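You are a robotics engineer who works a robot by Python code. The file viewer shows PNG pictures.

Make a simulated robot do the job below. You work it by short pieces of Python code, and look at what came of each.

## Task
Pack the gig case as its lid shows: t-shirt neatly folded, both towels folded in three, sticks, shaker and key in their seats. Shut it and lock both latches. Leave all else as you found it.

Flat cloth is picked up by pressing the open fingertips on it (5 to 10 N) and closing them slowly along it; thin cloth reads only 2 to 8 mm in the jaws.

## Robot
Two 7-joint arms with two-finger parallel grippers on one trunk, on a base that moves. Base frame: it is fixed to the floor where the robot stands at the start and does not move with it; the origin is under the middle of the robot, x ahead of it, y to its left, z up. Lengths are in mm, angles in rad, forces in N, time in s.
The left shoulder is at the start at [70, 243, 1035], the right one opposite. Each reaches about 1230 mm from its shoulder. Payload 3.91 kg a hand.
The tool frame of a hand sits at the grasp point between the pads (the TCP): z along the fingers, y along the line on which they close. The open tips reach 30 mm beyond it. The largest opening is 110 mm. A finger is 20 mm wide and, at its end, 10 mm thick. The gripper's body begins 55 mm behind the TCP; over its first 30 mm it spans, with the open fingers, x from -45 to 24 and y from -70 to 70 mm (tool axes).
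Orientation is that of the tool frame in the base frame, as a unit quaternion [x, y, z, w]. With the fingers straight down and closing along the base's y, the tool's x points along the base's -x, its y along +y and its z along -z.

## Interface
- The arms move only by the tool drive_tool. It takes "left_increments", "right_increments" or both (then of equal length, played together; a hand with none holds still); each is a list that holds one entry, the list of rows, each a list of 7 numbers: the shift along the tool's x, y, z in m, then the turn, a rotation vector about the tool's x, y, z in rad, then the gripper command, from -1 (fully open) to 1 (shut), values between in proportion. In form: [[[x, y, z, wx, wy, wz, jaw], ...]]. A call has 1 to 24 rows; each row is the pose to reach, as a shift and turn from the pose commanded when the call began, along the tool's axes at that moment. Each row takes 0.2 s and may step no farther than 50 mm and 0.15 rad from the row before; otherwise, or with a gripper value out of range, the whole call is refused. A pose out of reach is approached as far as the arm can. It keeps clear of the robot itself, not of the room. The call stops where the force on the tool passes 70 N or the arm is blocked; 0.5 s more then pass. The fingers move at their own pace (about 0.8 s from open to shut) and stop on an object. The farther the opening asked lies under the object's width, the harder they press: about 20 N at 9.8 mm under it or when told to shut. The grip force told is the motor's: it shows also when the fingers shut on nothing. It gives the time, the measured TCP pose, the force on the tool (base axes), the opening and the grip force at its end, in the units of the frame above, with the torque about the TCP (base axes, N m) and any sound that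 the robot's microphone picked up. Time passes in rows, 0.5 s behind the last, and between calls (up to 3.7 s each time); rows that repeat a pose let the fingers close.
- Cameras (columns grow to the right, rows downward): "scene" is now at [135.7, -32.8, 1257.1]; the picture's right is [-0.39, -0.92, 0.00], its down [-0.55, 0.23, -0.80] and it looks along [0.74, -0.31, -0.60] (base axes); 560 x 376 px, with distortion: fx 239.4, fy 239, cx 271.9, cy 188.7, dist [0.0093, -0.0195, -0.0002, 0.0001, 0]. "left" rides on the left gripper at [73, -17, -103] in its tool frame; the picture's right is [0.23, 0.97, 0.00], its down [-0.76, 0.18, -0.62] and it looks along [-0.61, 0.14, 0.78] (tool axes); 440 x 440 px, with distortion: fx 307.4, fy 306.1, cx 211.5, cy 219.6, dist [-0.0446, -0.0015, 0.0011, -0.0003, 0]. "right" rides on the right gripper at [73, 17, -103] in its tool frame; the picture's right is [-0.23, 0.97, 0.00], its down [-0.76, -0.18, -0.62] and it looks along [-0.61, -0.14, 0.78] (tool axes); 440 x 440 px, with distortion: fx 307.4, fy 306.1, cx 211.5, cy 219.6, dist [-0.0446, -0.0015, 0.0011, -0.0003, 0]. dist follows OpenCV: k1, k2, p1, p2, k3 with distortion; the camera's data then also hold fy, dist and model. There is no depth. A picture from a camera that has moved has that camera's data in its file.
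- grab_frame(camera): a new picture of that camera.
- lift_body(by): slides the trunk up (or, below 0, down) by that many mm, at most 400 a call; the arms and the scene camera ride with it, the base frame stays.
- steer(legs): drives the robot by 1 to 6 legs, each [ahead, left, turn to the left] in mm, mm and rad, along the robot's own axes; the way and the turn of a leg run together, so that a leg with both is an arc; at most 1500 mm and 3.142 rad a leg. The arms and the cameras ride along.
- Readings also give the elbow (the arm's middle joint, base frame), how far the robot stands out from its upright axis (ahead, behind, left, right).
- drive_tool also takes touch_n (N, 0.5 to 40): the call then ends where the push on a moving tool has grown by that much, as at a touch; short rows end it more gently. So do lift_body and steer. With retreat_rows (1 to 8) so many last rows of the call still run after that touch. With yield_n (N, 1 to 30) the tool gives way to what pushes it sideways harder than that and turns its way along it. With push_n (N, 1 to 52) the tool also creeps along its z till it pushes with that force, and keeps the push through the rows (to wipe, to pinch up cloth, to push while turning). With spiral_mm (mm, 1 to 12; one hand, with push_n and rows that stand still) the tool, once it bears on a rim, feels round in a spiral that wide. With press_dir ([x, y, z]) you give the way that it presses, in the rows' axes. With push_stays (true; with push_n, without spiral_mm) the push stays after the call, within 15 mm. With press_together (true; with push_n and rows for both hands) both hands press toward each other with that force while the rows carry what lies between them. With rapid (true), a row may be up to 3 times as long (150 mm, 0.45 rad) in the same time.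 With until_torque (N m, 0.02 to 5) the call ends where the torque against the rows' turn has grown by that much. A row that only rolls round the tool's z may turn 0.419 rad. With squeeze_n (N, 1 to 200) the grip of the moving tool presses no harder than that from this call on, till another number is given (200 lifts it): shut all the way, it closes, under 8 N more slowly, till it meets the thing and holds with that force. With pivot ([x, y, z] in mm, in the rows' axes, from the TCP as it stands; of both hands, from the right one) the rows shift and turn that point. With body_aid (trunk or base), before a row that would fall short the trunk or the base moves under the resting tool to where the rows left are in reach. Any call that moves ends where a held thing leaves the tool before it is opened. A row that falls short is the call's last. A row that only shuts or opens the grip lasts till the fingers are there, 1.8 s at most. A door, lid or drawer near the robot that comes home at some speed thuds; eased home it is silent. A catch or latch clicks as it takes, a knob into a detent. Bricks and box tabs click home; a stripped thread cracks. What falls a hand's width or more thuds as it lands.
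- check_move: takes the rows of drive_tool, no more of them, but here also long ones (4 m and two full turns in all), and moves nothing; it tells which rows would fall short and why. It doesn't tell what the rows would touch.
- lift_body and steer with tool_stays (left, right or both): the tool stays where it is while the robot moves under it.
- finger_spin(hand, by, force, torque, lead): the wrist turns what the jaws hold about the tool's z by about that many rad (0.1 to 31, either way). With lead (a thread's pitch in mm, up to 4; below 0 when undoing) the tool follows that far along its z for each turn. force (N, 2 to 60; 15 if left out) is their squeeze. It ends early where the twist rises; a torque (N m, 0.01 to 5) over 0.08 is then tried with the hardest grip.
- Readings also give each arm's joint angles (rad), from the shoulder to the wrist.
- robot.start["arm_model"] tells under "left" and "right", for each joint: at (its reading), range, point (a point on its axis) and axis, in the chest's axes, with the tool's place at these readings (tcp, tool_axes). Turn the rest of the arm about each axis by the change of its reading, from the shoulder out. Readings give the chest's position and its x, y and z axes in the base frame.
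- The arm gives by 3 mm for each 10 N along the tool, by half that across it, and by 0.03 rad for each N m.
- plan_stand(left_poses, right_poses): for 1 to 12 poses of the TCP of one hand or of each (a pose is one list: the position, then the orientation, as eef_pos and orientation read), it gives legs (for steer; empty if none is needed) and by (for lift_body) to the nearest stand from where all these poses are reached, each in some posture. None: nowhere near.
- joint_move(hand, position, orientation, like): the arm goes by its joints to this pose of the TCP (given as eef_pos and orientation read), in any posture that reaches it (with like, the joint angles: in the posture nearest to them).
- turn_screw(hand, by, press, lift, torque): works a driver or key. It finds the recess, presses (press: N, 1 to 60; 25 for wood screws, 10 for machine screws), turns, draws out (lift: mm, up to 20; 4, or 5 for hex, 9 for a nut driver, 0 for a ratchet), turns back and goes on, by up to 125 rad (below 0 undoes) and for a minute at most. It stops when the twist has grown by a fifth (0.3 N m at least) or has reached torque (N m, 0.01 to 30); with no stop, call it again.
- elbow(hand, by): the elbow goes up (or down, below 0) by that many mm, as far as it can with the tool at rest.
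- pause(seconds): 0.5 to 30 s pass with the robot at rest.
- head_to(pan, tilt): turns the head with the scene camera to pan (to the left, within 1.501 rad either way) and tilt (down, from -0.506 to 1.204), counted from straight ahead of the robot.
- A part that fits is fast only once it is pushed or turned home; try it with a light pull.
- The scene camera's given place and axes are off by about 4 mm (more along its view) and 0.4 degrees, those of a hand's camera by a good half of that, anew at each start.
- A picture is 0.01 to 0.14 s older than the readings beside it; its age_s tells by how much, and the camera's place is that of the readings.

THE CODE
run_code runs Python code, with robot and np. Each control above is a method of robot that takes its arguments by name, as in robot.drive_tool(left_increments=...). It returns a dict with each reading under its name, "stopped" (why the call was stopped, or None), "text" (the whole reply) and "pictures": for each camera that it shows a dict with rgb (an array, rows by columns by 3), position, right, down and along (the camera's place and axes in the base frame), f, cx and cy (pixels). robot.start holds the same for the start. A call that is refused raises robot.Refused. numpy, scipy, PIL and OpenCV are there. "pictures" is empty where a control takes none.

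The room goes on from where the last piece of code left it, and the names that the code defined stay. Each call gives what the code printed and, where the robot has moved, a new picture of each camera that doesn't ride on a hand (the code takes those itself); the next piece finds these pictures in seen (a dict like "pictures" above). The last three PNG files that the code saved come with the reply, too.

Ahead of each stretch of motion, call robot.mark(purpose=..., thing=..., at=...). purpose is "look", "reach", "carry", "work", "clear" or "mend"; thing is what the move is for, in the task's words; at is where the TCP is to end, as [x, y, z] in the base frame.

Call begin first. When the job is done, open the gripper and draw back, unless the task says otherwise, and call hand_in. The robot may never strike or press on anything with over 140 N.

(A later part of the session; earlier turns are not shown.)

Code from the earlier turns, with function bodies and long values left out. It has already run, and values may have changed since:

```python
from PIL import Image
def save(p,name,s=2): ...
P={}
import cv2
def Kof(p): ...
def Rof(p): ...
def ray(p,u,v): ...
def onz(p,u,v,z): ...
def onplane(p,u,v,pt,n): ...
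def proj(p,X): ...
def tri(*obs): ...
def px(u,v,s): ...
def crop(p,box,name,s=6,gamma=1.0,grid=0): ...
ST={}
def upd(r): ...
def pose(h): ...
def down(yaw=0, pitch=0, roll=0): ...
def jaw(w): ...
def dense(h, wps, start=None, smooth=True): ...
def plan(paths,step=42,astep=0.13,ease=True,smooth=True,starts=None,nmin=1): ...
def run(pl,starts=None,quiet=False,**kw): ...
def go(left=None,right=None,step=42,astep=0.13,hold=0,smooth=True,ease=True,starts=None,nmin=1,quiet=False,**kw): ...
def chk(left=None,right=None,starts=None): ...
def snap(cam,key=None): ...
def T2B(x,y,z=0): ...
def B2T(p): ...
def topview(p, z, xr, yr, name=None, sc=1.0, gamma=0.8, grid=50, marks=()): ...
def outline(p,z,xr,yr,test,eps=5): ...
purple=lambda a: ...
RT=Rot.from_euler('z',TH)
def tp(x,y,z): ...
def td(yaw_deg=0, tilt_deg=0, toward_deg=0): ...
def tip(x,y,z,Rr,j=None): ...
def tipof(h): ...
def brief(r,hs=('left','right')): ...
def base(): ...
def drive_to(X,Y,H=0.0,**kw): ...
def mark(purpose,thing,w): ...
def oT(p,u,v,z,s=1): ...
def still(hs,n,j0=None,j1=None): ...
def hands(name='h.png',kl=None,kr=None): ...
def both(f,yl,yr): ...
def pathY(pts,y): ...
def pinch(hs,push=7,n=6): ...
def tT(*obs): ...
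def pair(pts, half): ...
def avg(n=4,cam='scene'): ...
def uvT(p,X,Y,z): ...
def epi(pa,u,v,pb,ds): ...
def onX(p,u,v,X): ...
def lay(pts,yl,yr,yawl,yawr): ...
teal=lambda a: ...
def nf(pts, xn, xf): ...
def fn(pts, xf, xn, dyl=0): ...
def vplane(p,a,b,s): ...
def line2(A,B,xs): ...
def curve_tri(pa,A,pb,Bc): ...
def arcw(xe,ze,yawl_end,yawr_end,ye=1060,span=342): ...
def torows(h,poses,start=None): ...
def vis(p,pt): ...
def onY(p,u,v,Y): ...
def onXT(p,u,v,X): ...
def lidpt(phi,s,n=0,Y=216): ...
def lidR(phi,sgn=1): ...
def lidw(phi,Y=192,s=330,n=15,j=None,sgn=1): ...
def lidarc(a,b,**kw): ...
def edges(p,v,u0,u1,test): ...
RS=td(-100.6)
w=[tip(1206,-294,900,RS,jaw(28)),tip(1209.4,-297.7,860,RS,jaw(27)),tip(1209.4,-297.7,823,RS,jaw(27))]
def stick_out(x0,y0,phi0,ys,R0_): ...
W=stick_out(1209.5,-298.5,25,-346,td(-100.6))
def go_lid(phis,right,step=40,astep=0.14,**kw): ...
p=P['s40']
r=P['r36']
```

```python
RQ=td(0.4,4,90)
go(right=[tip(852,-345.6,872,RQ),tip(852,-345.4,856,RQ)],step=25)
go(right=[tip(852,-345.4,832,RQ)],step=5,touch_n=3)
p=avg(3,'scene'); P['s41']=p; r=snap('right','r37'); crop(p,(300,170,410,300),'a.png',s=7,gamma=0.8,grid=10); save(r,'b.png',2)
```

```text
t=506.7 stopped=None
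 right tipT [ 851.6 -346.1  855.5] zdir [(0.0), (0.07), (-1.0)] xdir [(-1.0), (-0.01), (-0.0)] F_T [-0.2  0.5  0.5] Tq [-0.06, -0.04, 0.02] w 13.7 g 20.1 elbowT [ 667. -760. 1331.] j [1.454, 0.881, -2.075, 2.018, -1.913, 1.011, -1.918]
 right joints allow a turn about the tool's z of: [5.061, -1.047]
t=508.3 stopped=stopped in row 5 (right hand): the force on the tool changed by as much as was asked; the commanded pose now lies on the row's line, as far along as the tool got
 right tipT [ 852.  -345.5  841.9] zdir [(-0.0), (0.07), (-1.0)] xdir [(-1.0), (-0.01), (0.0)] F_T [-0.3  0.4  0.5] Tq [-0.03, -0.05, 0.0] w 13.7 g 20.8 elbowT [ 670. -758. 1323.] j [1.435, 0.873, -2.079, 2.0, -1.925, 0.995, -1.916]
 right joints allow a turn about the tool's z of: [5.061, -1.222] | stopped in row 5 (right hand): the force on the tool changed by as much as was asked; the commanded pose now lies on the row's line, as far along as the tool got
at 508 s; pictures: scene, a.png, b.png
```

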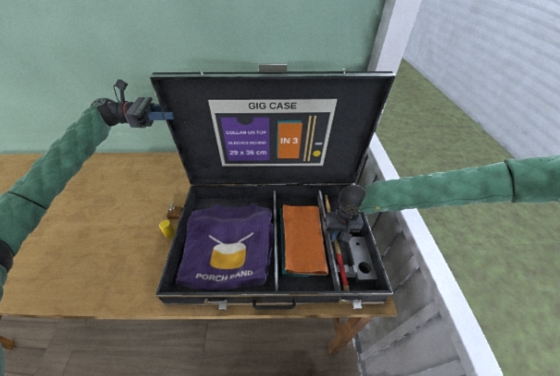

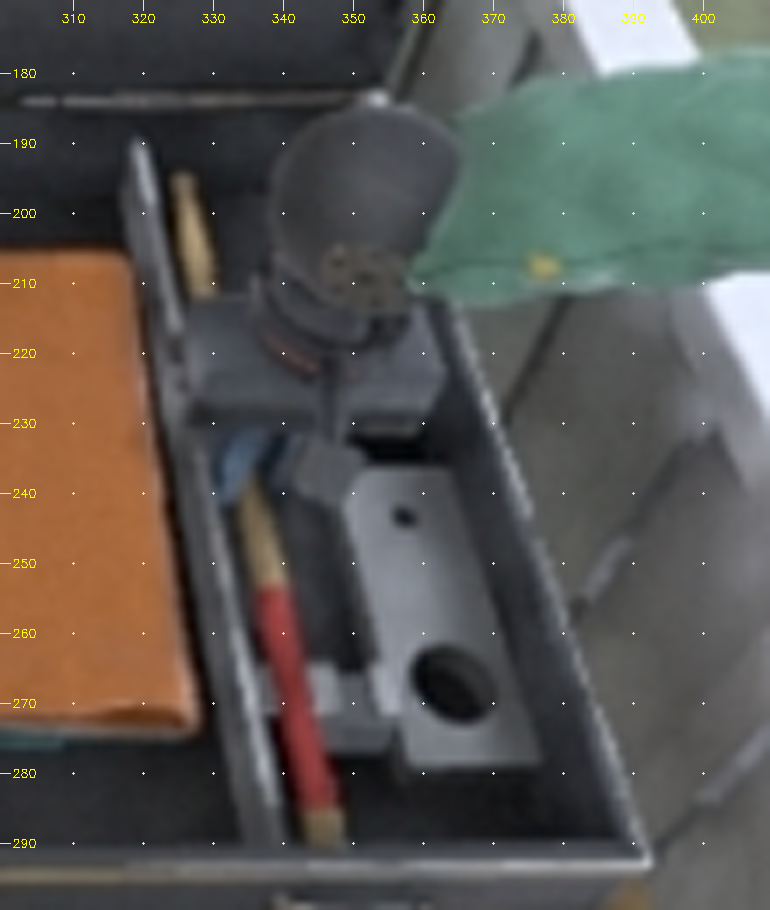

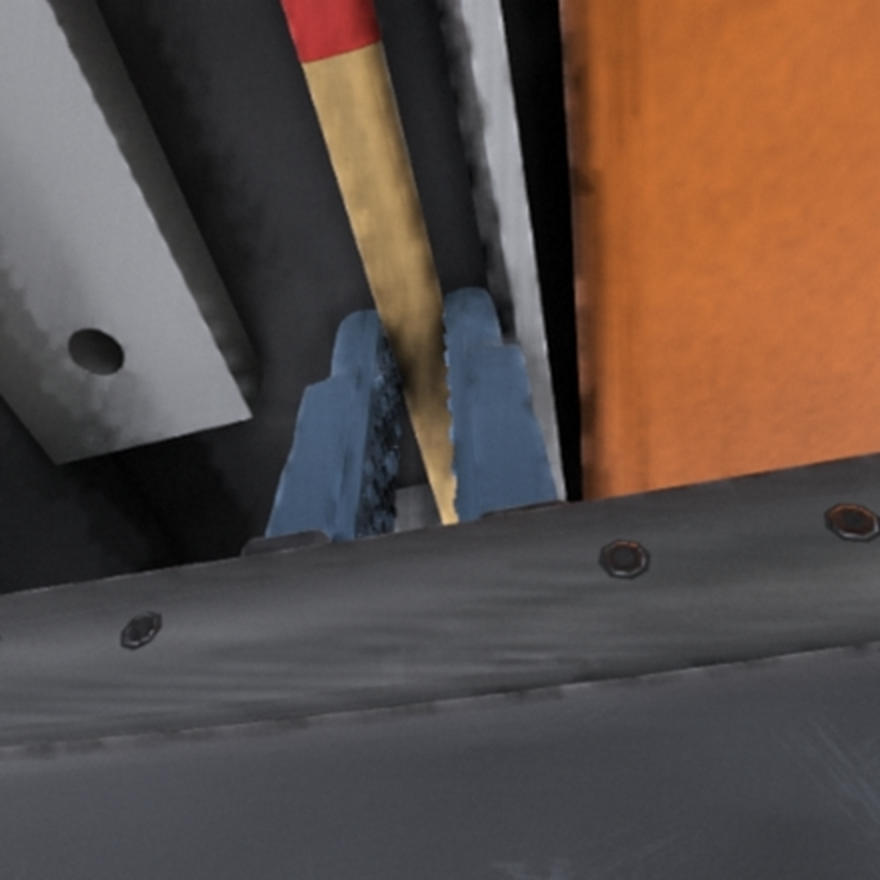

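```python
mark('clear','sticks',tip(852,-349,900,RQ))
go(right=[tip(852,-346.8,842,RQ,jaw(19))],quiet=True)
RN=td(-100.9,13,169)
Rr=[tip(852,-349,885,RQ,jaw(19)),tip(853,-420,950,td(-5),jaw(22)),tip(880,-560,1010,td(-22),jaw(24)),tip(940,-596,1035,td(-45),jaw(24)),tip(1010,-596,1045,td(-68),jaw(24)),tip(1085,-570,1040,td(-88,4,169),jaw(24)),tip(1150,-450,1000,td(-98,9,169),jaw(24)),tip(1184,-293,890,RN,jaw(24))]
ph=[88,88,88,72,55,40,32,32]
r=chk(left=[lidw(x,190,n=15.5) for x in ph],right=Rr)
if 'every row' in r['text']:
    mark('reach','sticks',tip(1171,-290.4,822,RN))
    go_lid(ph,Rr)
p=avg(2,'scene'); l,r=hands('b.png','l38','r38')
ims=[]
for z in (806,812,818):
    for k in ('r33','r38'):
        topview(P[k],z,(1140,1240),(-400,-240),'t.png',sc=3,gamma=0.6,grid=20); ims.append(np.array(Image.open('t.png')))
Image.fromarray(np.vstack([np.hstack(ims[0::2]),np.hstack(ims[1::2])])).save('a.png'); hands('b.png')
```

```text
every row is in reach
t=516.3 stopped=None
 left tipT [ 814.5  189.6 1070.3] zdir [(0.0), (-1.0), (0.0)] xdir [(-0.85), (-0.0), (0.53)] F_T [-1.4 -0.3 -6.6] Tq [-0.06, -0.11, 0.05] w 36.4 g 2.5 elbowT [ 326.  557. 1066.] j [-0.07, 0.937, -0.103, 1.941, 2.459, -1.204, 0.623]
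 right tipT [1183.6 -294.1  891. ] zdir [(-0.22), (0.04), (-0.98)] xdir [(0.19), (0.98), (0.0)] F_T [-0.5  0.4  0.7] Tq [-0.05, -0.1, 0.04] w 24.5 g 0.1 elbowT [ 814. -529. 1307.] j [1.433, 0.37, -1.922, 0.96, -1.286, 1.323, -0.848]
 left joints allow a turn about the tool's z of: [4.014, -2.618] | right joints allow a turn about the tool's z of: [4.014, -2.094]
at 516 s; pictures: scene, t.png, a.png, b.png
```

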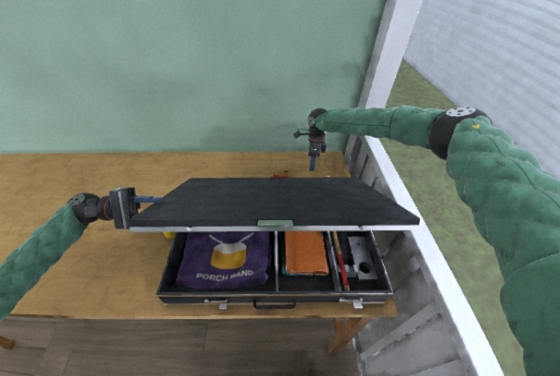

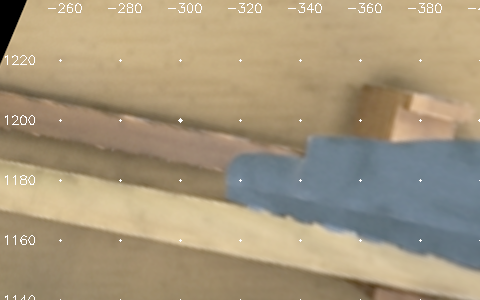

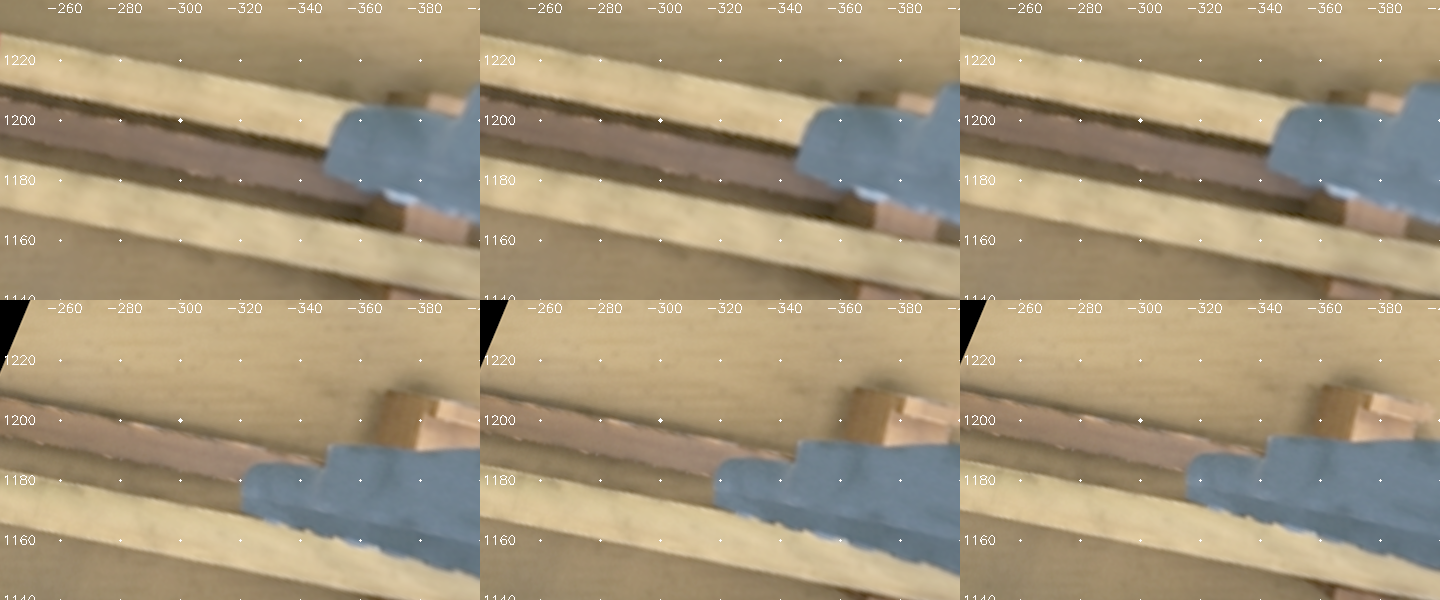

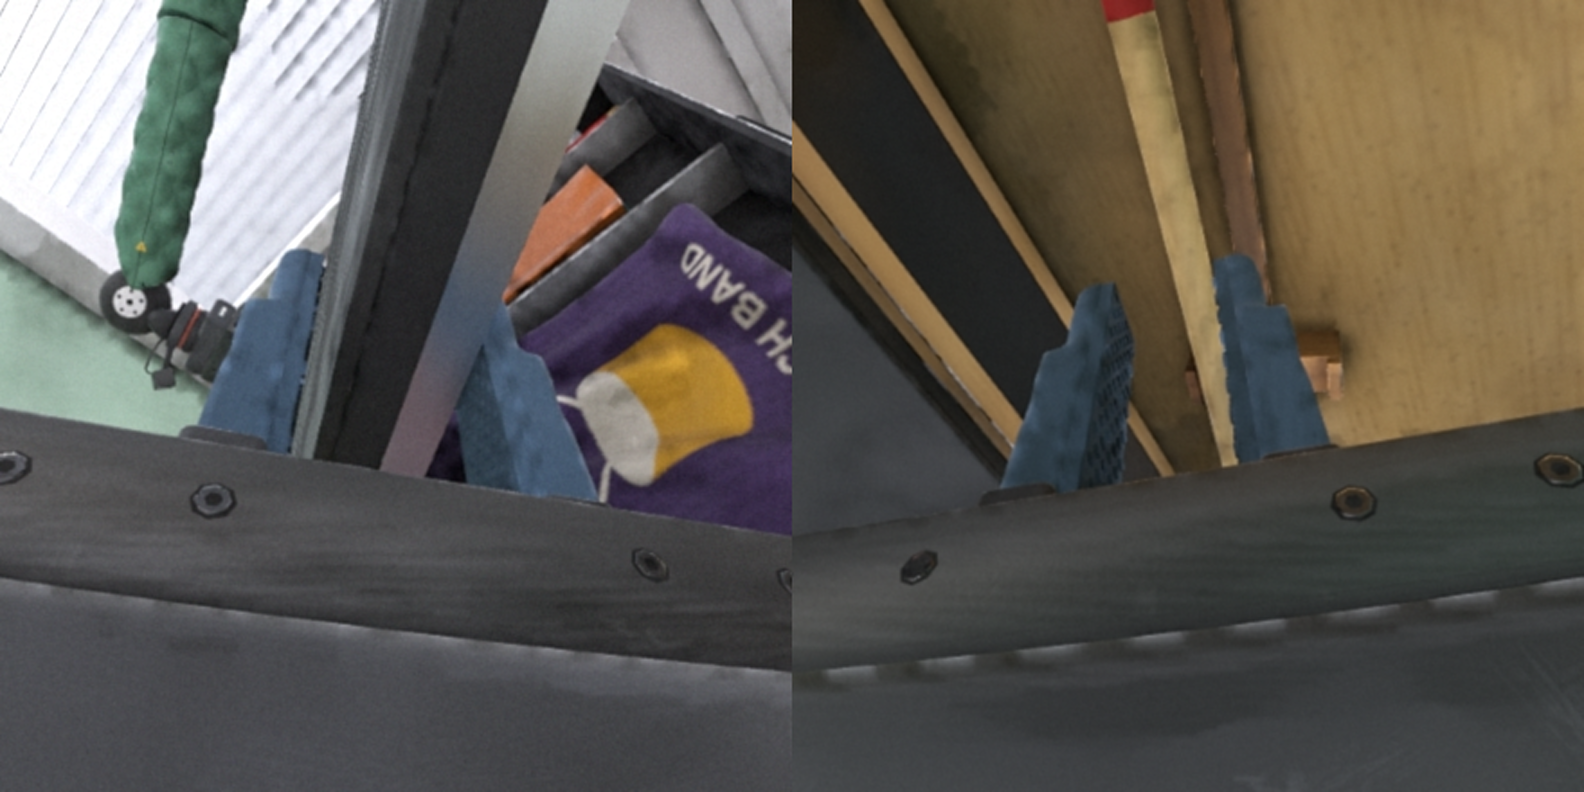

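```python
r=P['r38']; A=oT(r,(1133-792)/1.8,17/1.8,827.3); B=oT(r,(1187-792)/1.8,250/1.8,827.3); d=(B-A)/np.linalg.norm(B-A); g=A+63*d; print(A,B,g)
zt=(RT.inv()*RN).apply([0,0,1]); t=g+5.7*zt; print(t)
if np.linalg.norm(t[:2]-[1171,-290.4])<4:
    go(right=[tip(*(t-30*zt),RN,jaw(24)),tip(*t,RN,jaw(24))],step=26)
    if not ST['stopped'] and np.linalg.norm(ST['right_wrist_force'])<4:
        r=upd(robot.drive_tool(**still(('right',),1,None,1.0))); brief(r,('right',))
save(snap('right','r39'),'b.png',2)
```

```text
[1184.5 -229.3  827.3] [1169.4 -304.7  827.3] [1172.1 -291.1  827.3]
[1170.9 -290.8  821.7]
t=517.5 stopped=None
 right tipT [1170.8 -291.3  822.2] zdir [(-0.23), (0.04), (-0.97)] xdir [(0.19), (0.98), (-0.0)] F_T [0.3 0.5 0.9] Tq [-0.06, -0.01, 0.05] w 24.5 g 0.1 elbowT [ 812. -512. 1266.] j [1.353, 0.339, -1.925, 0.895, -1.304, 1.278, -0.874]
 right joints allow a turn about the tool's z of: [4.014, -2.094]
t=518.1 stopped=None
 right tipT [1170.2 -291.   821.8] zdir [(-0.23), (0.04), (-0.97)] xdir [(0.19), (0.98), (-0.0)] F_T [-0.6  0.2  0.8] Tq [-0.01, -0.11, 0.04] w 13.7 g 20.0 elbowT [ 812. -511. 1265.] j [1.353, 0.337, -1.925, 0.895, -1.304, 1.279, -0.881]
 right joints allow a turn about the tool's z of: [4.014, -2.094]
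at 518 s; pictures: scene, b.png
```

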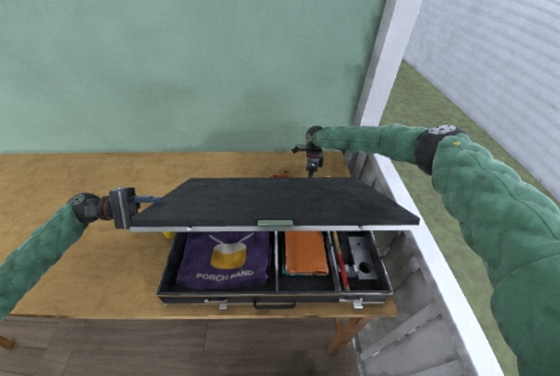

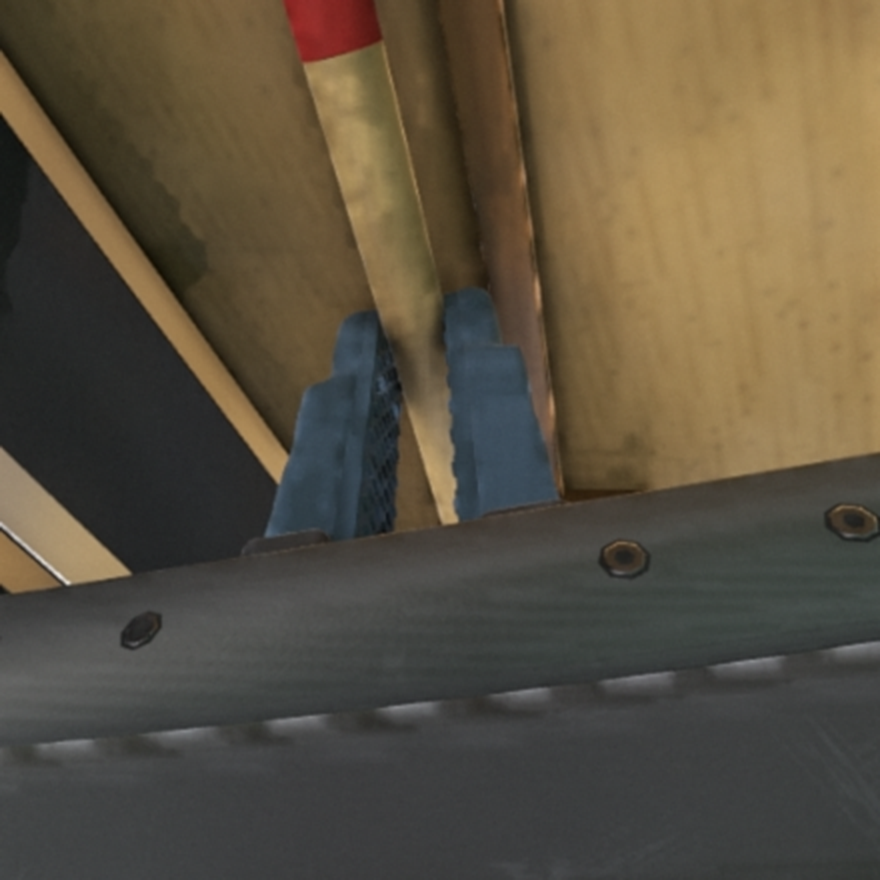

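```python
RQ=td(0.4)
Rr=[tip(1177,-292,870,RN),tip(1192,-360,995,td(-95,7,169)),tip(1135,-500,1075,td(-62)),tip(1040,-598,1085,td(-22)),tip(940,-602,1062,RQ),
    tip(885,-600,1035,RQ),tip(860,-585,1010,RQ),tip(853,-480,960,RQ),tip(852,-380,900,RQ),tip(852,-374.8,858,RQ)]
ph=[32,32,32,32,46,62,79,95,101,101.7]
r=chk(left=[lidw(x,190,n=15.5) for x in ph],right=Rr)
if 'every row' in r['text']:
    mark('carry','sticks',tip(852,-374.8,842,RQ))
    go_lid(ph,Rr)
p=avg(3,'scene'); r=snap('right','r40'); crop(p,(300,170,410,300),'a.png',s=7,gamma=0.8,grid=10); save(r,'b.png',2)
```

```text
every row is in reach
t=525.6 stopped=None
 left tipT [1171.3  188.1 1203.5] zdir [(-0.01), (-1.0), (-0.01)] xdir [(0.21), (-0.01), (0.98)] F_T [ 1.6  0.3 -2.4] Tq [-0.06, -0.02, 0.1] w 35.6 g 1.2 elbowT [ 665.  462. 1161.] j [0.927, 0.724, -0.682, 1.15, 2.505, -1.408, 1.93]
 right tipT [ 851.7 -374.3  857.1] zdir [(0.0), (0.0), (-1.0)] xdir [(-1.0), (-0.0), (-0.0)] F_T [-0.7  0.1  0. ] Tq [-0.01, -0.09, 0.01] w 13.7 g 20.2 elbowT [ 653. -773. 1326.] j [1.436, 0.916, -2.047, 2.023, -1.941, 1.087, -1.932]
 left joints allow a turn about the tool's z of: [5.061, -1.222] | right joints allow a turn about the tool's z of: [5.061, -1.047]
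at 526 s; pictures: scene, a.png, b.png
```

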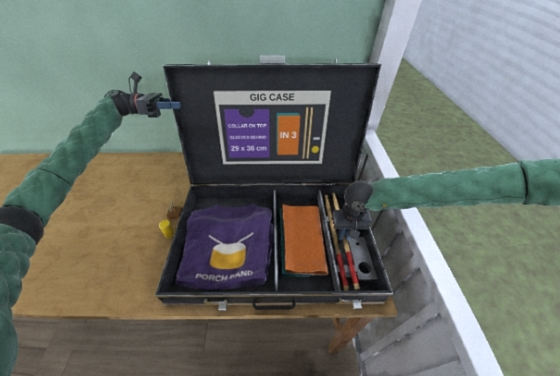

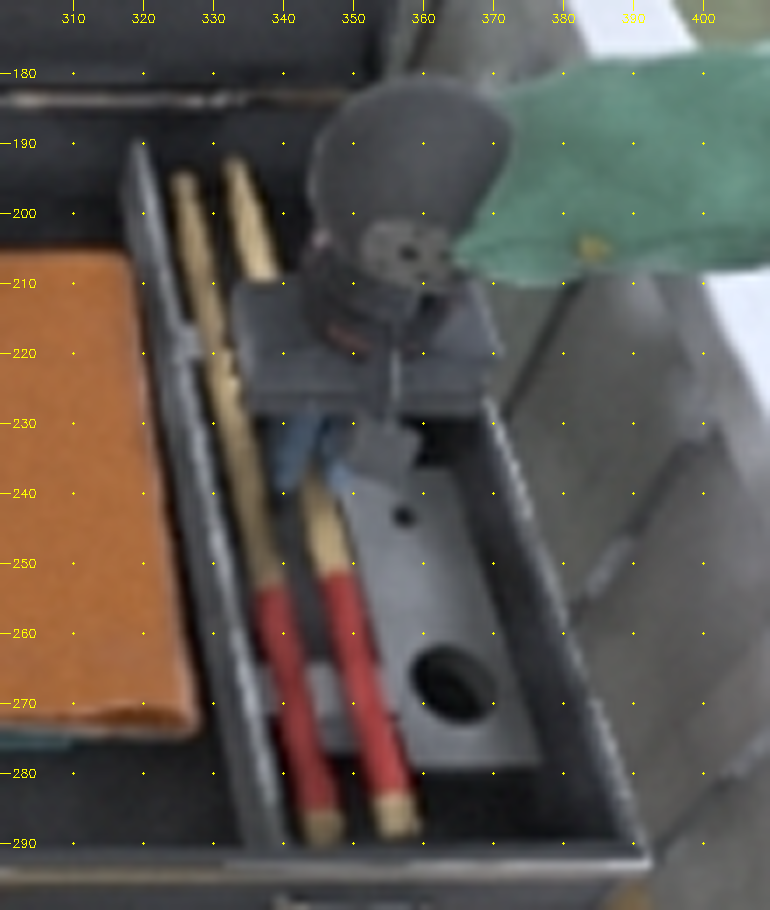

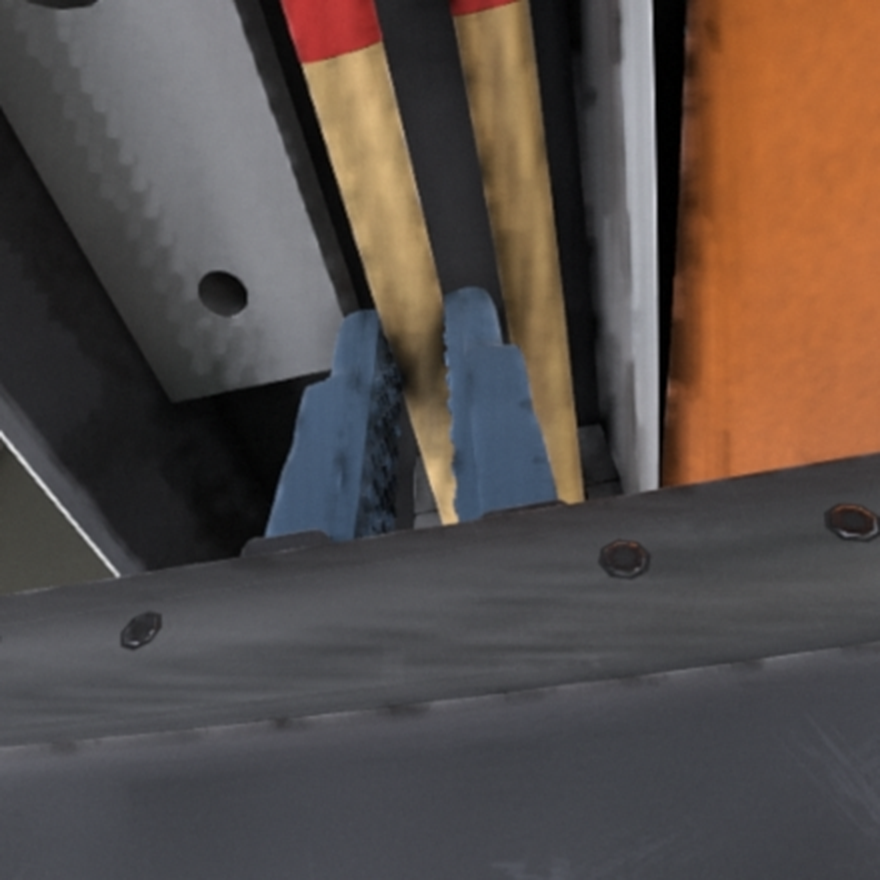

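```python
go(right=[tip(852,-374.8,834,RQ)],step=5,touch_n=3)
zt_=tipof('right')[2]
if zt_<846:
    mark('clear','sticks',tip(852,-376,900,RQ))
    go(right=[tip(852,-375,zt_,RQ,jaw(19))],left=[lidw(101.7,190,n=15.5,j=jaw(50))],quiet=True)
    L=[lidw(101.7,262,n=15.5,j=jaw(54)),tip(1080,310,1150,td(62,62,270),jaw(56)),tip(960,300,1040,td(25,25,270),jaw(58)),tip(900,277,945,td(0),jaw(58))]
    Rr=[tip(852,-377,895,RQ,jaw(19)),tip(830,-450,980,td(-5),jaw(25)),tip(780,-580,1040,td(-20),jaw(35)),tip(720,-660,1070,td(-35),jaw(45))]
    r=chk(left=L,right=Rr)
    if 'every row' in r['text']:
        mark('reach','shaker',tip(902,275,850,td(0)))
        go(left=L,right=Rr,astep=0.145)
p=avg(3,'scene'); P['s42']=p; l,r=hands('b.png','l41','r41'); crop(p,(300,170,410,300),'a.png',s=7,gamma=0.8,grid=10)
topview(l,872,(830,1040),(190,360),'c.png',sc=4,grid=10)
```

```text
t=527.2 stopped=stopped in row 6 (right hand): the force on the tool changed by as much as was asked; the commanded pose now lies on the row's line, as far along as the tool got
 right tipT [ 852.3 -374.1  841.7] zdir [(0.0), (0.0), (-1.0)] xdir [(-1.0), (-0.0), (-0.0)] F_T [-0.8 -1.9  0. ] Tq [-0.06, -0.09, 0.06] w 13.7 g 20.3 elbowT [ 656. -768. 1318.] j [1.414, 0.904, -2.049, 2.002, -1.957, 1.075, -1.93]
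 right joints allow a turn about the tool's z of: [5.061, -1.222] | stopped in row 6 (right hand): the force on the tool changed by as much as was asked; the commanded pose now lies on the row's line, as far along as the tool got
every row is in reach
t=533.8 stopped=None
 left tipT [899.2 274.9 945.6] zdir [(-0.0), (-0.01), (-1.0)] xdir [(-1.0), (-0.0), (0.0)] F_T [-0.1  0.1 -0.5] Tq [-0.01, -0.03, 0.0] w 57.6 g 0.0 elbowT [ 506.  594. 1208.] j [0.737, 1.114, -0.984, 1.96, 1.19, -1.517, 0.759]
 right tipT [ 717.7 -658.4 1070.5] zdir [(0.0), (0.0), (-1.0)] xdir [(-0.82), (0.57), (-0.0)] F_T [-0.5  0.2  0.1] Tq [-0.02, -0.07, 0.02] w 43.6 g 0.2 elbowT [ 281. -902. 1378.] j [1.67, 1.677, -1.88, 2.267, -1.721, 1.41, -1.932]
 left joints allow a turn about the tool's z of: [3.84, -2.269] | right joints allow a turn about the tool's z of: [4.887, -1.047]
at 534 s; pictures: scene, b.png, a.png, c.png
```

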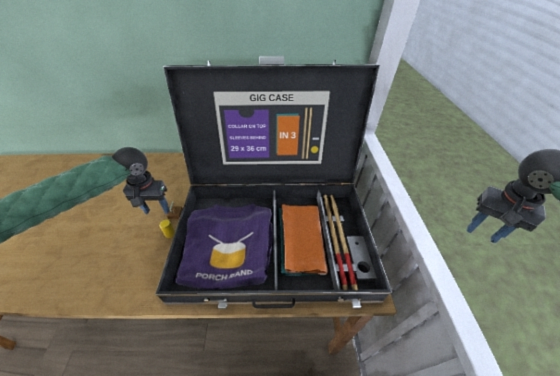

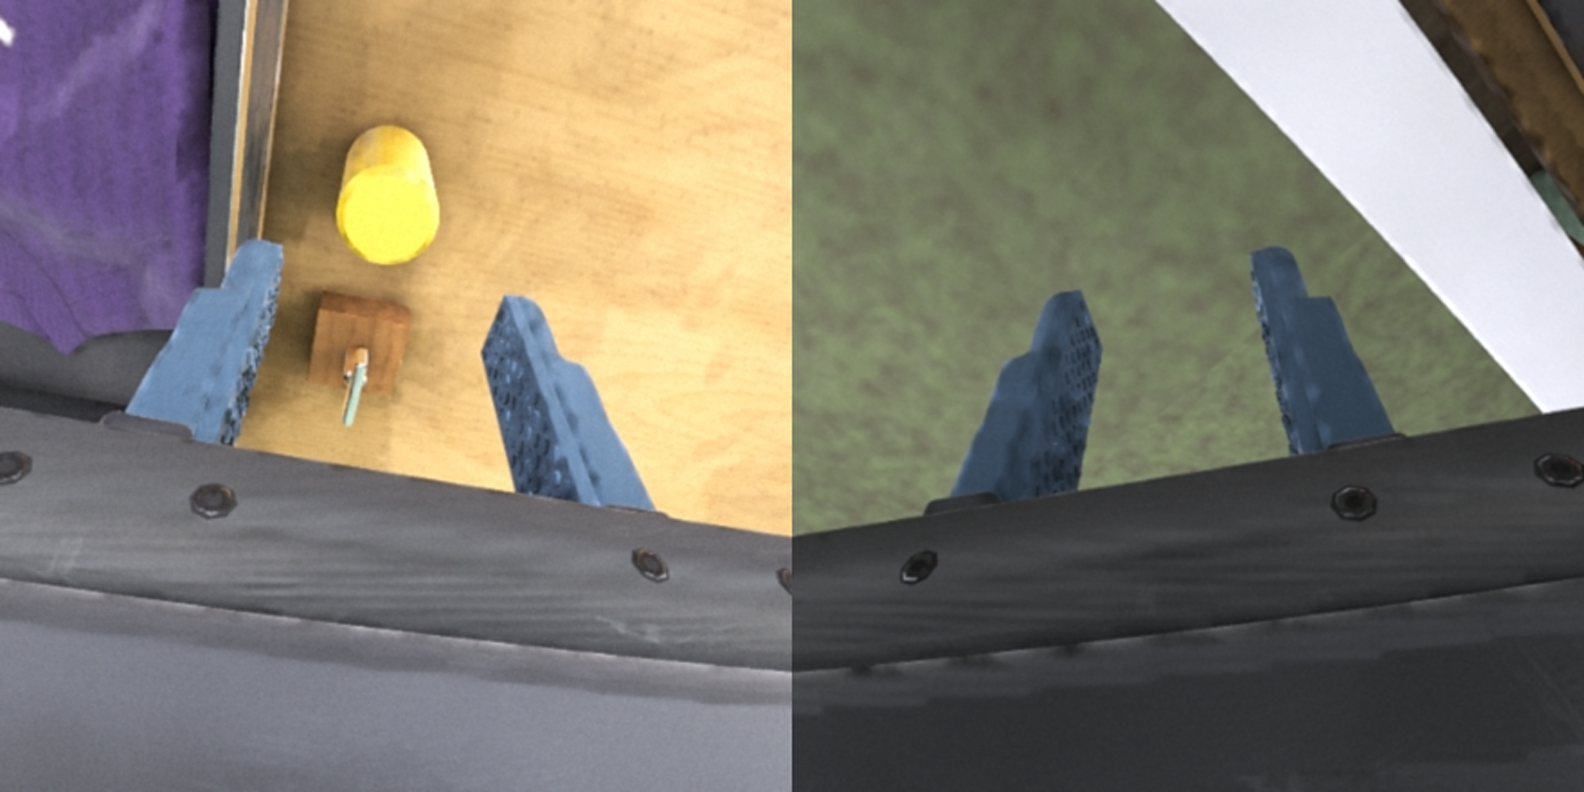

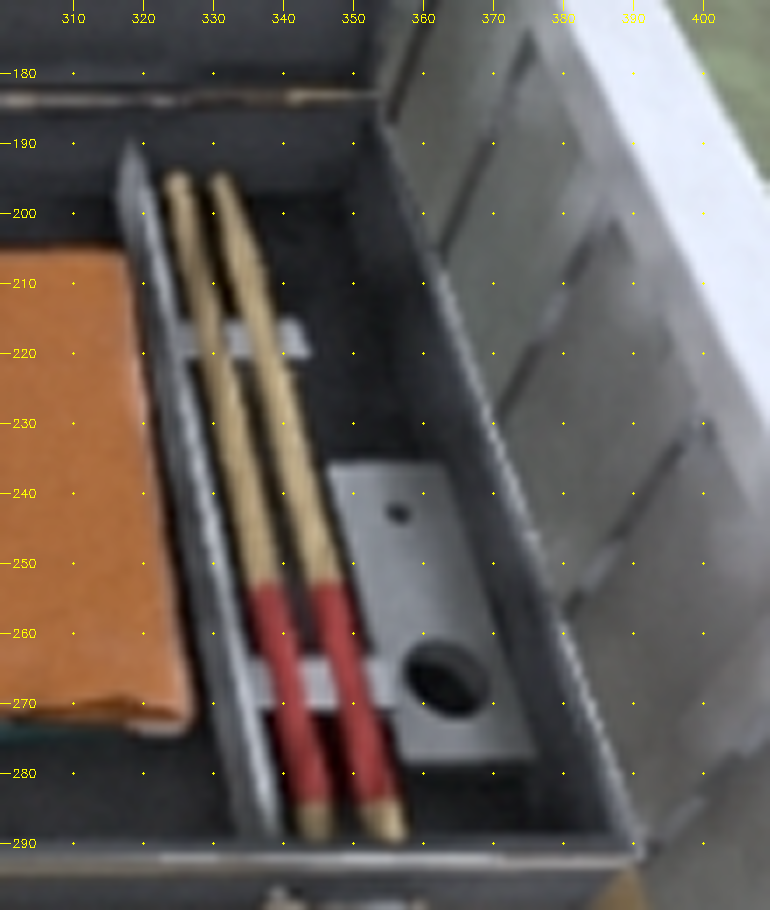

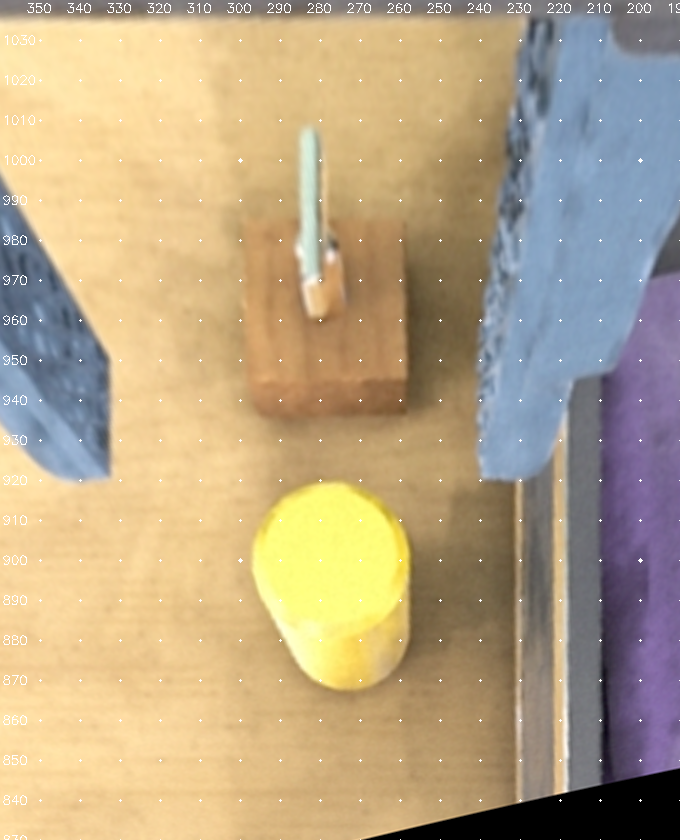

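```python
go(left=[tip(901,277.3,890,td(0),jaw(56)),tip(901,277.3,847,td(0),jaw(54))],step=34)
P['l42']=snap('left')
r=upd(robot.drive_tool(**still(('left',),1,None,1.0))); brief(r,('left',))
P['l43']=snap('left')
if 33<ST['left_gripper_width']<42:
    L=[tip(901,277,900,td(0)),tip(890,220,975,td(-8)),tip(830,-80,1000,td(-48)),tip(770,-370,975,td(-84)),tip(751,-427,935,td(-90))]
    r=chk(left=L)
    if 'every row' in r['text']:
        mark('carry','shaker',tip(751,-427.5,857,td(-90)))
        go(left=L,step=46)
p=avg(3,'scene'); P['s43']=p; l,r=hands('b.png','l44','r44'); crop(p,(320,200,410,300),'a.png',s=8,gamma=0.8,grid=10)
Image.fromarray(cv2.resize(np.hstack([P['l42']['rgb'],P['l43']['rgb']]).astype(np.uint8),None,fx=1.8,fy=1.8,interpolation=cv2.INTER_CUBIC)).save('c.png')
```

```text
t=535.0 stopped=None
 left tipT [900.9 277.3 846.6] zdir [(-0.0), (0.0), (-1.0)] xdir [(-1.0), (-0.0), (0.0)] F_T [-0.1 -0.1 -0.5] Tq [0.02, -0.03, 0.0] w 54.4 g 0.1 elbowT [ 508.  578. 1173.] j [0.667, 1.059, -1.049, 1.854, 1.096, -1.401, 0.73]
 left joints allow a turn about the tool's z of: [3.84, -2.967]
t=536.4 stopped=None
 left tipT [900.8 277.6 846.7] zdir [(-0.0), (0.0), (-1.0)] xdir [(-1.0), (-0.0), (0.0)] F_T [-0.1  0.   0.4] Tq [0.0, 0.01, 0.0] w 38.9 g 20.1 elbowT [ 508.  578. 1173.] j [0.667, 1.061, -1.049, 1.855, 1.091, -1.403, 0.731]
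 left joints allow a turn about the tool's z of: [3.84, -2.967]
every row is in reach
t=541.3 stopped=None
 left tipT [ 749.2 -426.4  936.3] zdir [(0.0), (-0.0), (-1.0)] xdir [(0.0), (1.0), (-0.0)] F_T [-0.1 -0.1 -1.2] Tq [0.02, -0.03, 0.0] w 38.9 g 19.7 elbowT [ 776.   79. 1119.] j [1.042, -0.009, -1.525, 1.738, 1.042, -1.691, 0.134]
 left joints allow a turn about the tool's z of: [3.142, -3.142]
at 541 s; pictures: scene, b.png, a.png, c.png
```

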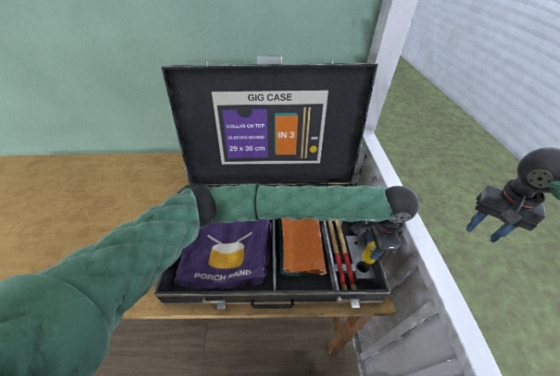

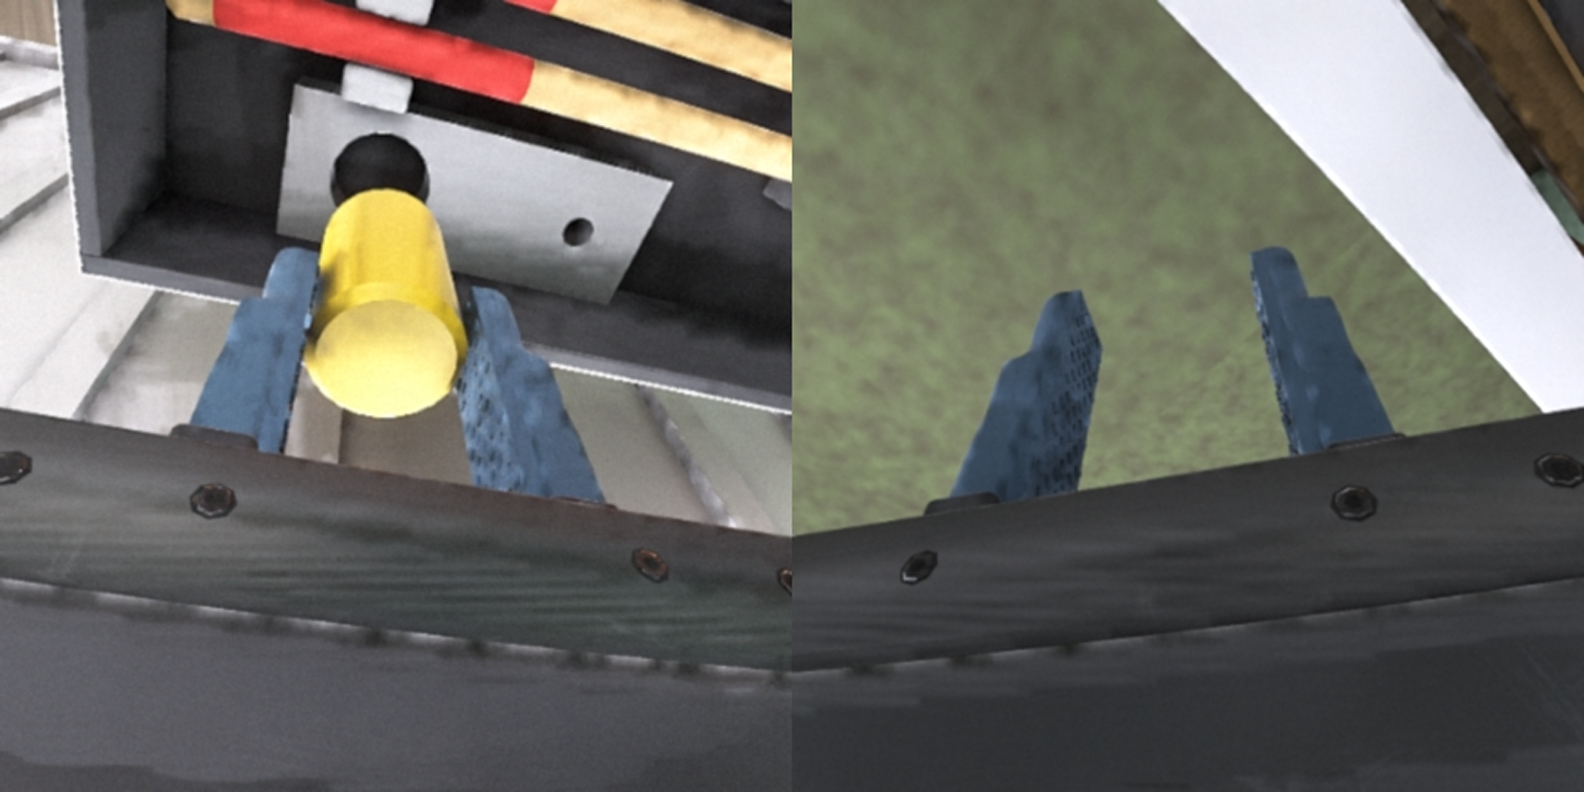

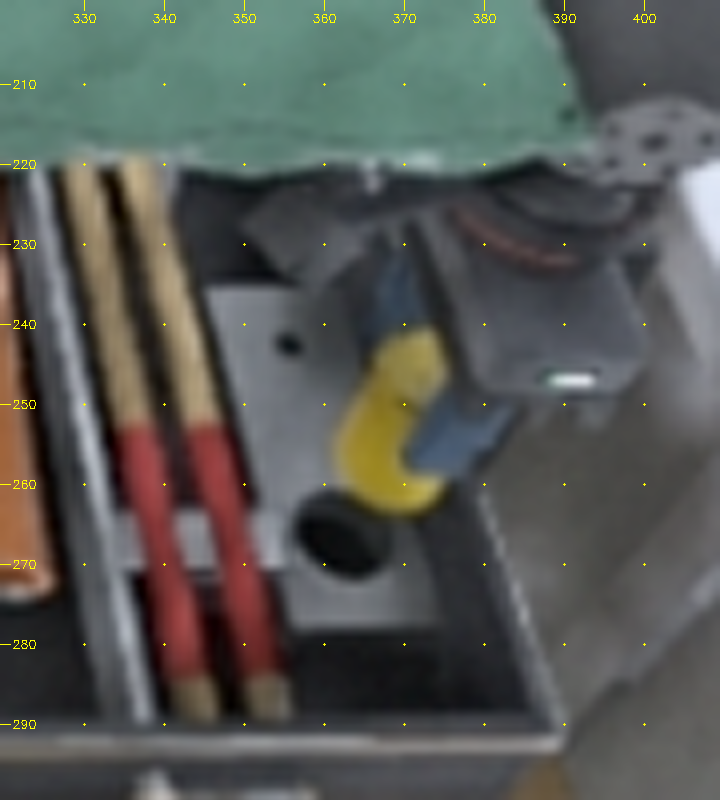

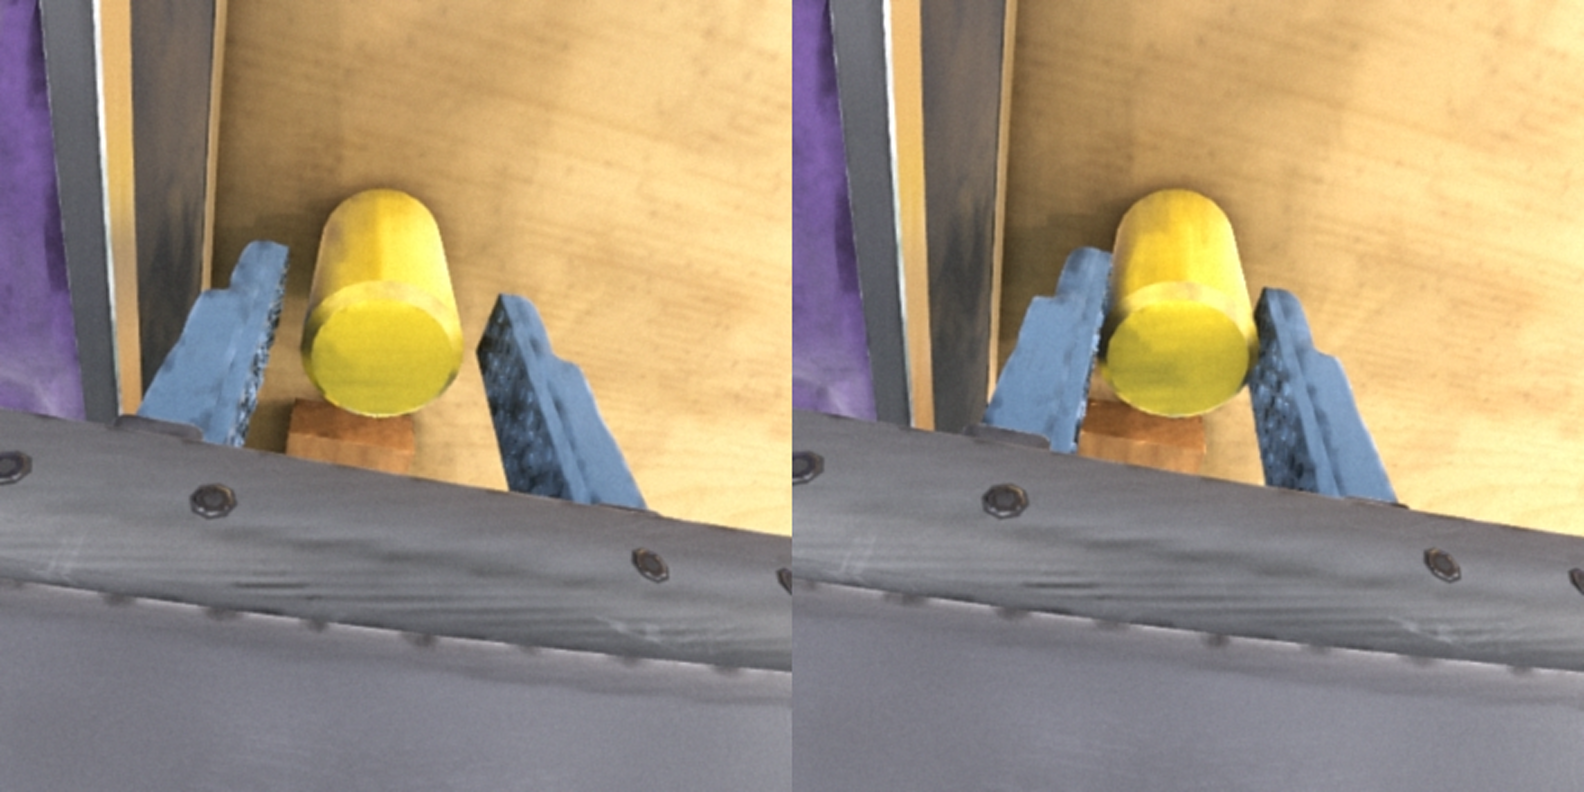

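```python
l=avg(4,'left'); P['l44']=l
print('top',tT((P['l41'],387.5/1.8-.2,218/1.8-.2),(P['l42'],382.5/1.8-.2,358/1.8-.2)))
topview(l,832,(700,880),(-470,-390),'a1.png',sc=6,grid=10); topview(l,893.5,(700,880),(-470,-390),'a2.png',sc=6,grid=10)
Image.fromarray(np.hstack([np.array(Image.open('a1.png')),np.array(Image.open('a2.png'))])).save('a.png')
print('keyhole',oT(l,578/1.8-.2,232/1.8-.2,832), tT((l,578/1.8-.2,232/1.8-.2),(P['r40'],223/2-.25,293/2-.25)), tT((P['r36'],87.8,133.6),(P['r40'],223/2-.25,293/2-.25),(P['r3'],271.5,229.7)))
```

```text
top ([901.2, 277.8, 869.7], [0.1, 0.1])
keyhole [ 839.1 -426.2  832. ] ([831.3, -420.9, 848.9], [0.1, 0.1]) ([839.4, -431.0, 827.1], [0.7, 0.5, 0.6])
at 541 s; pictures: a1.png, a2.png, a.png
```

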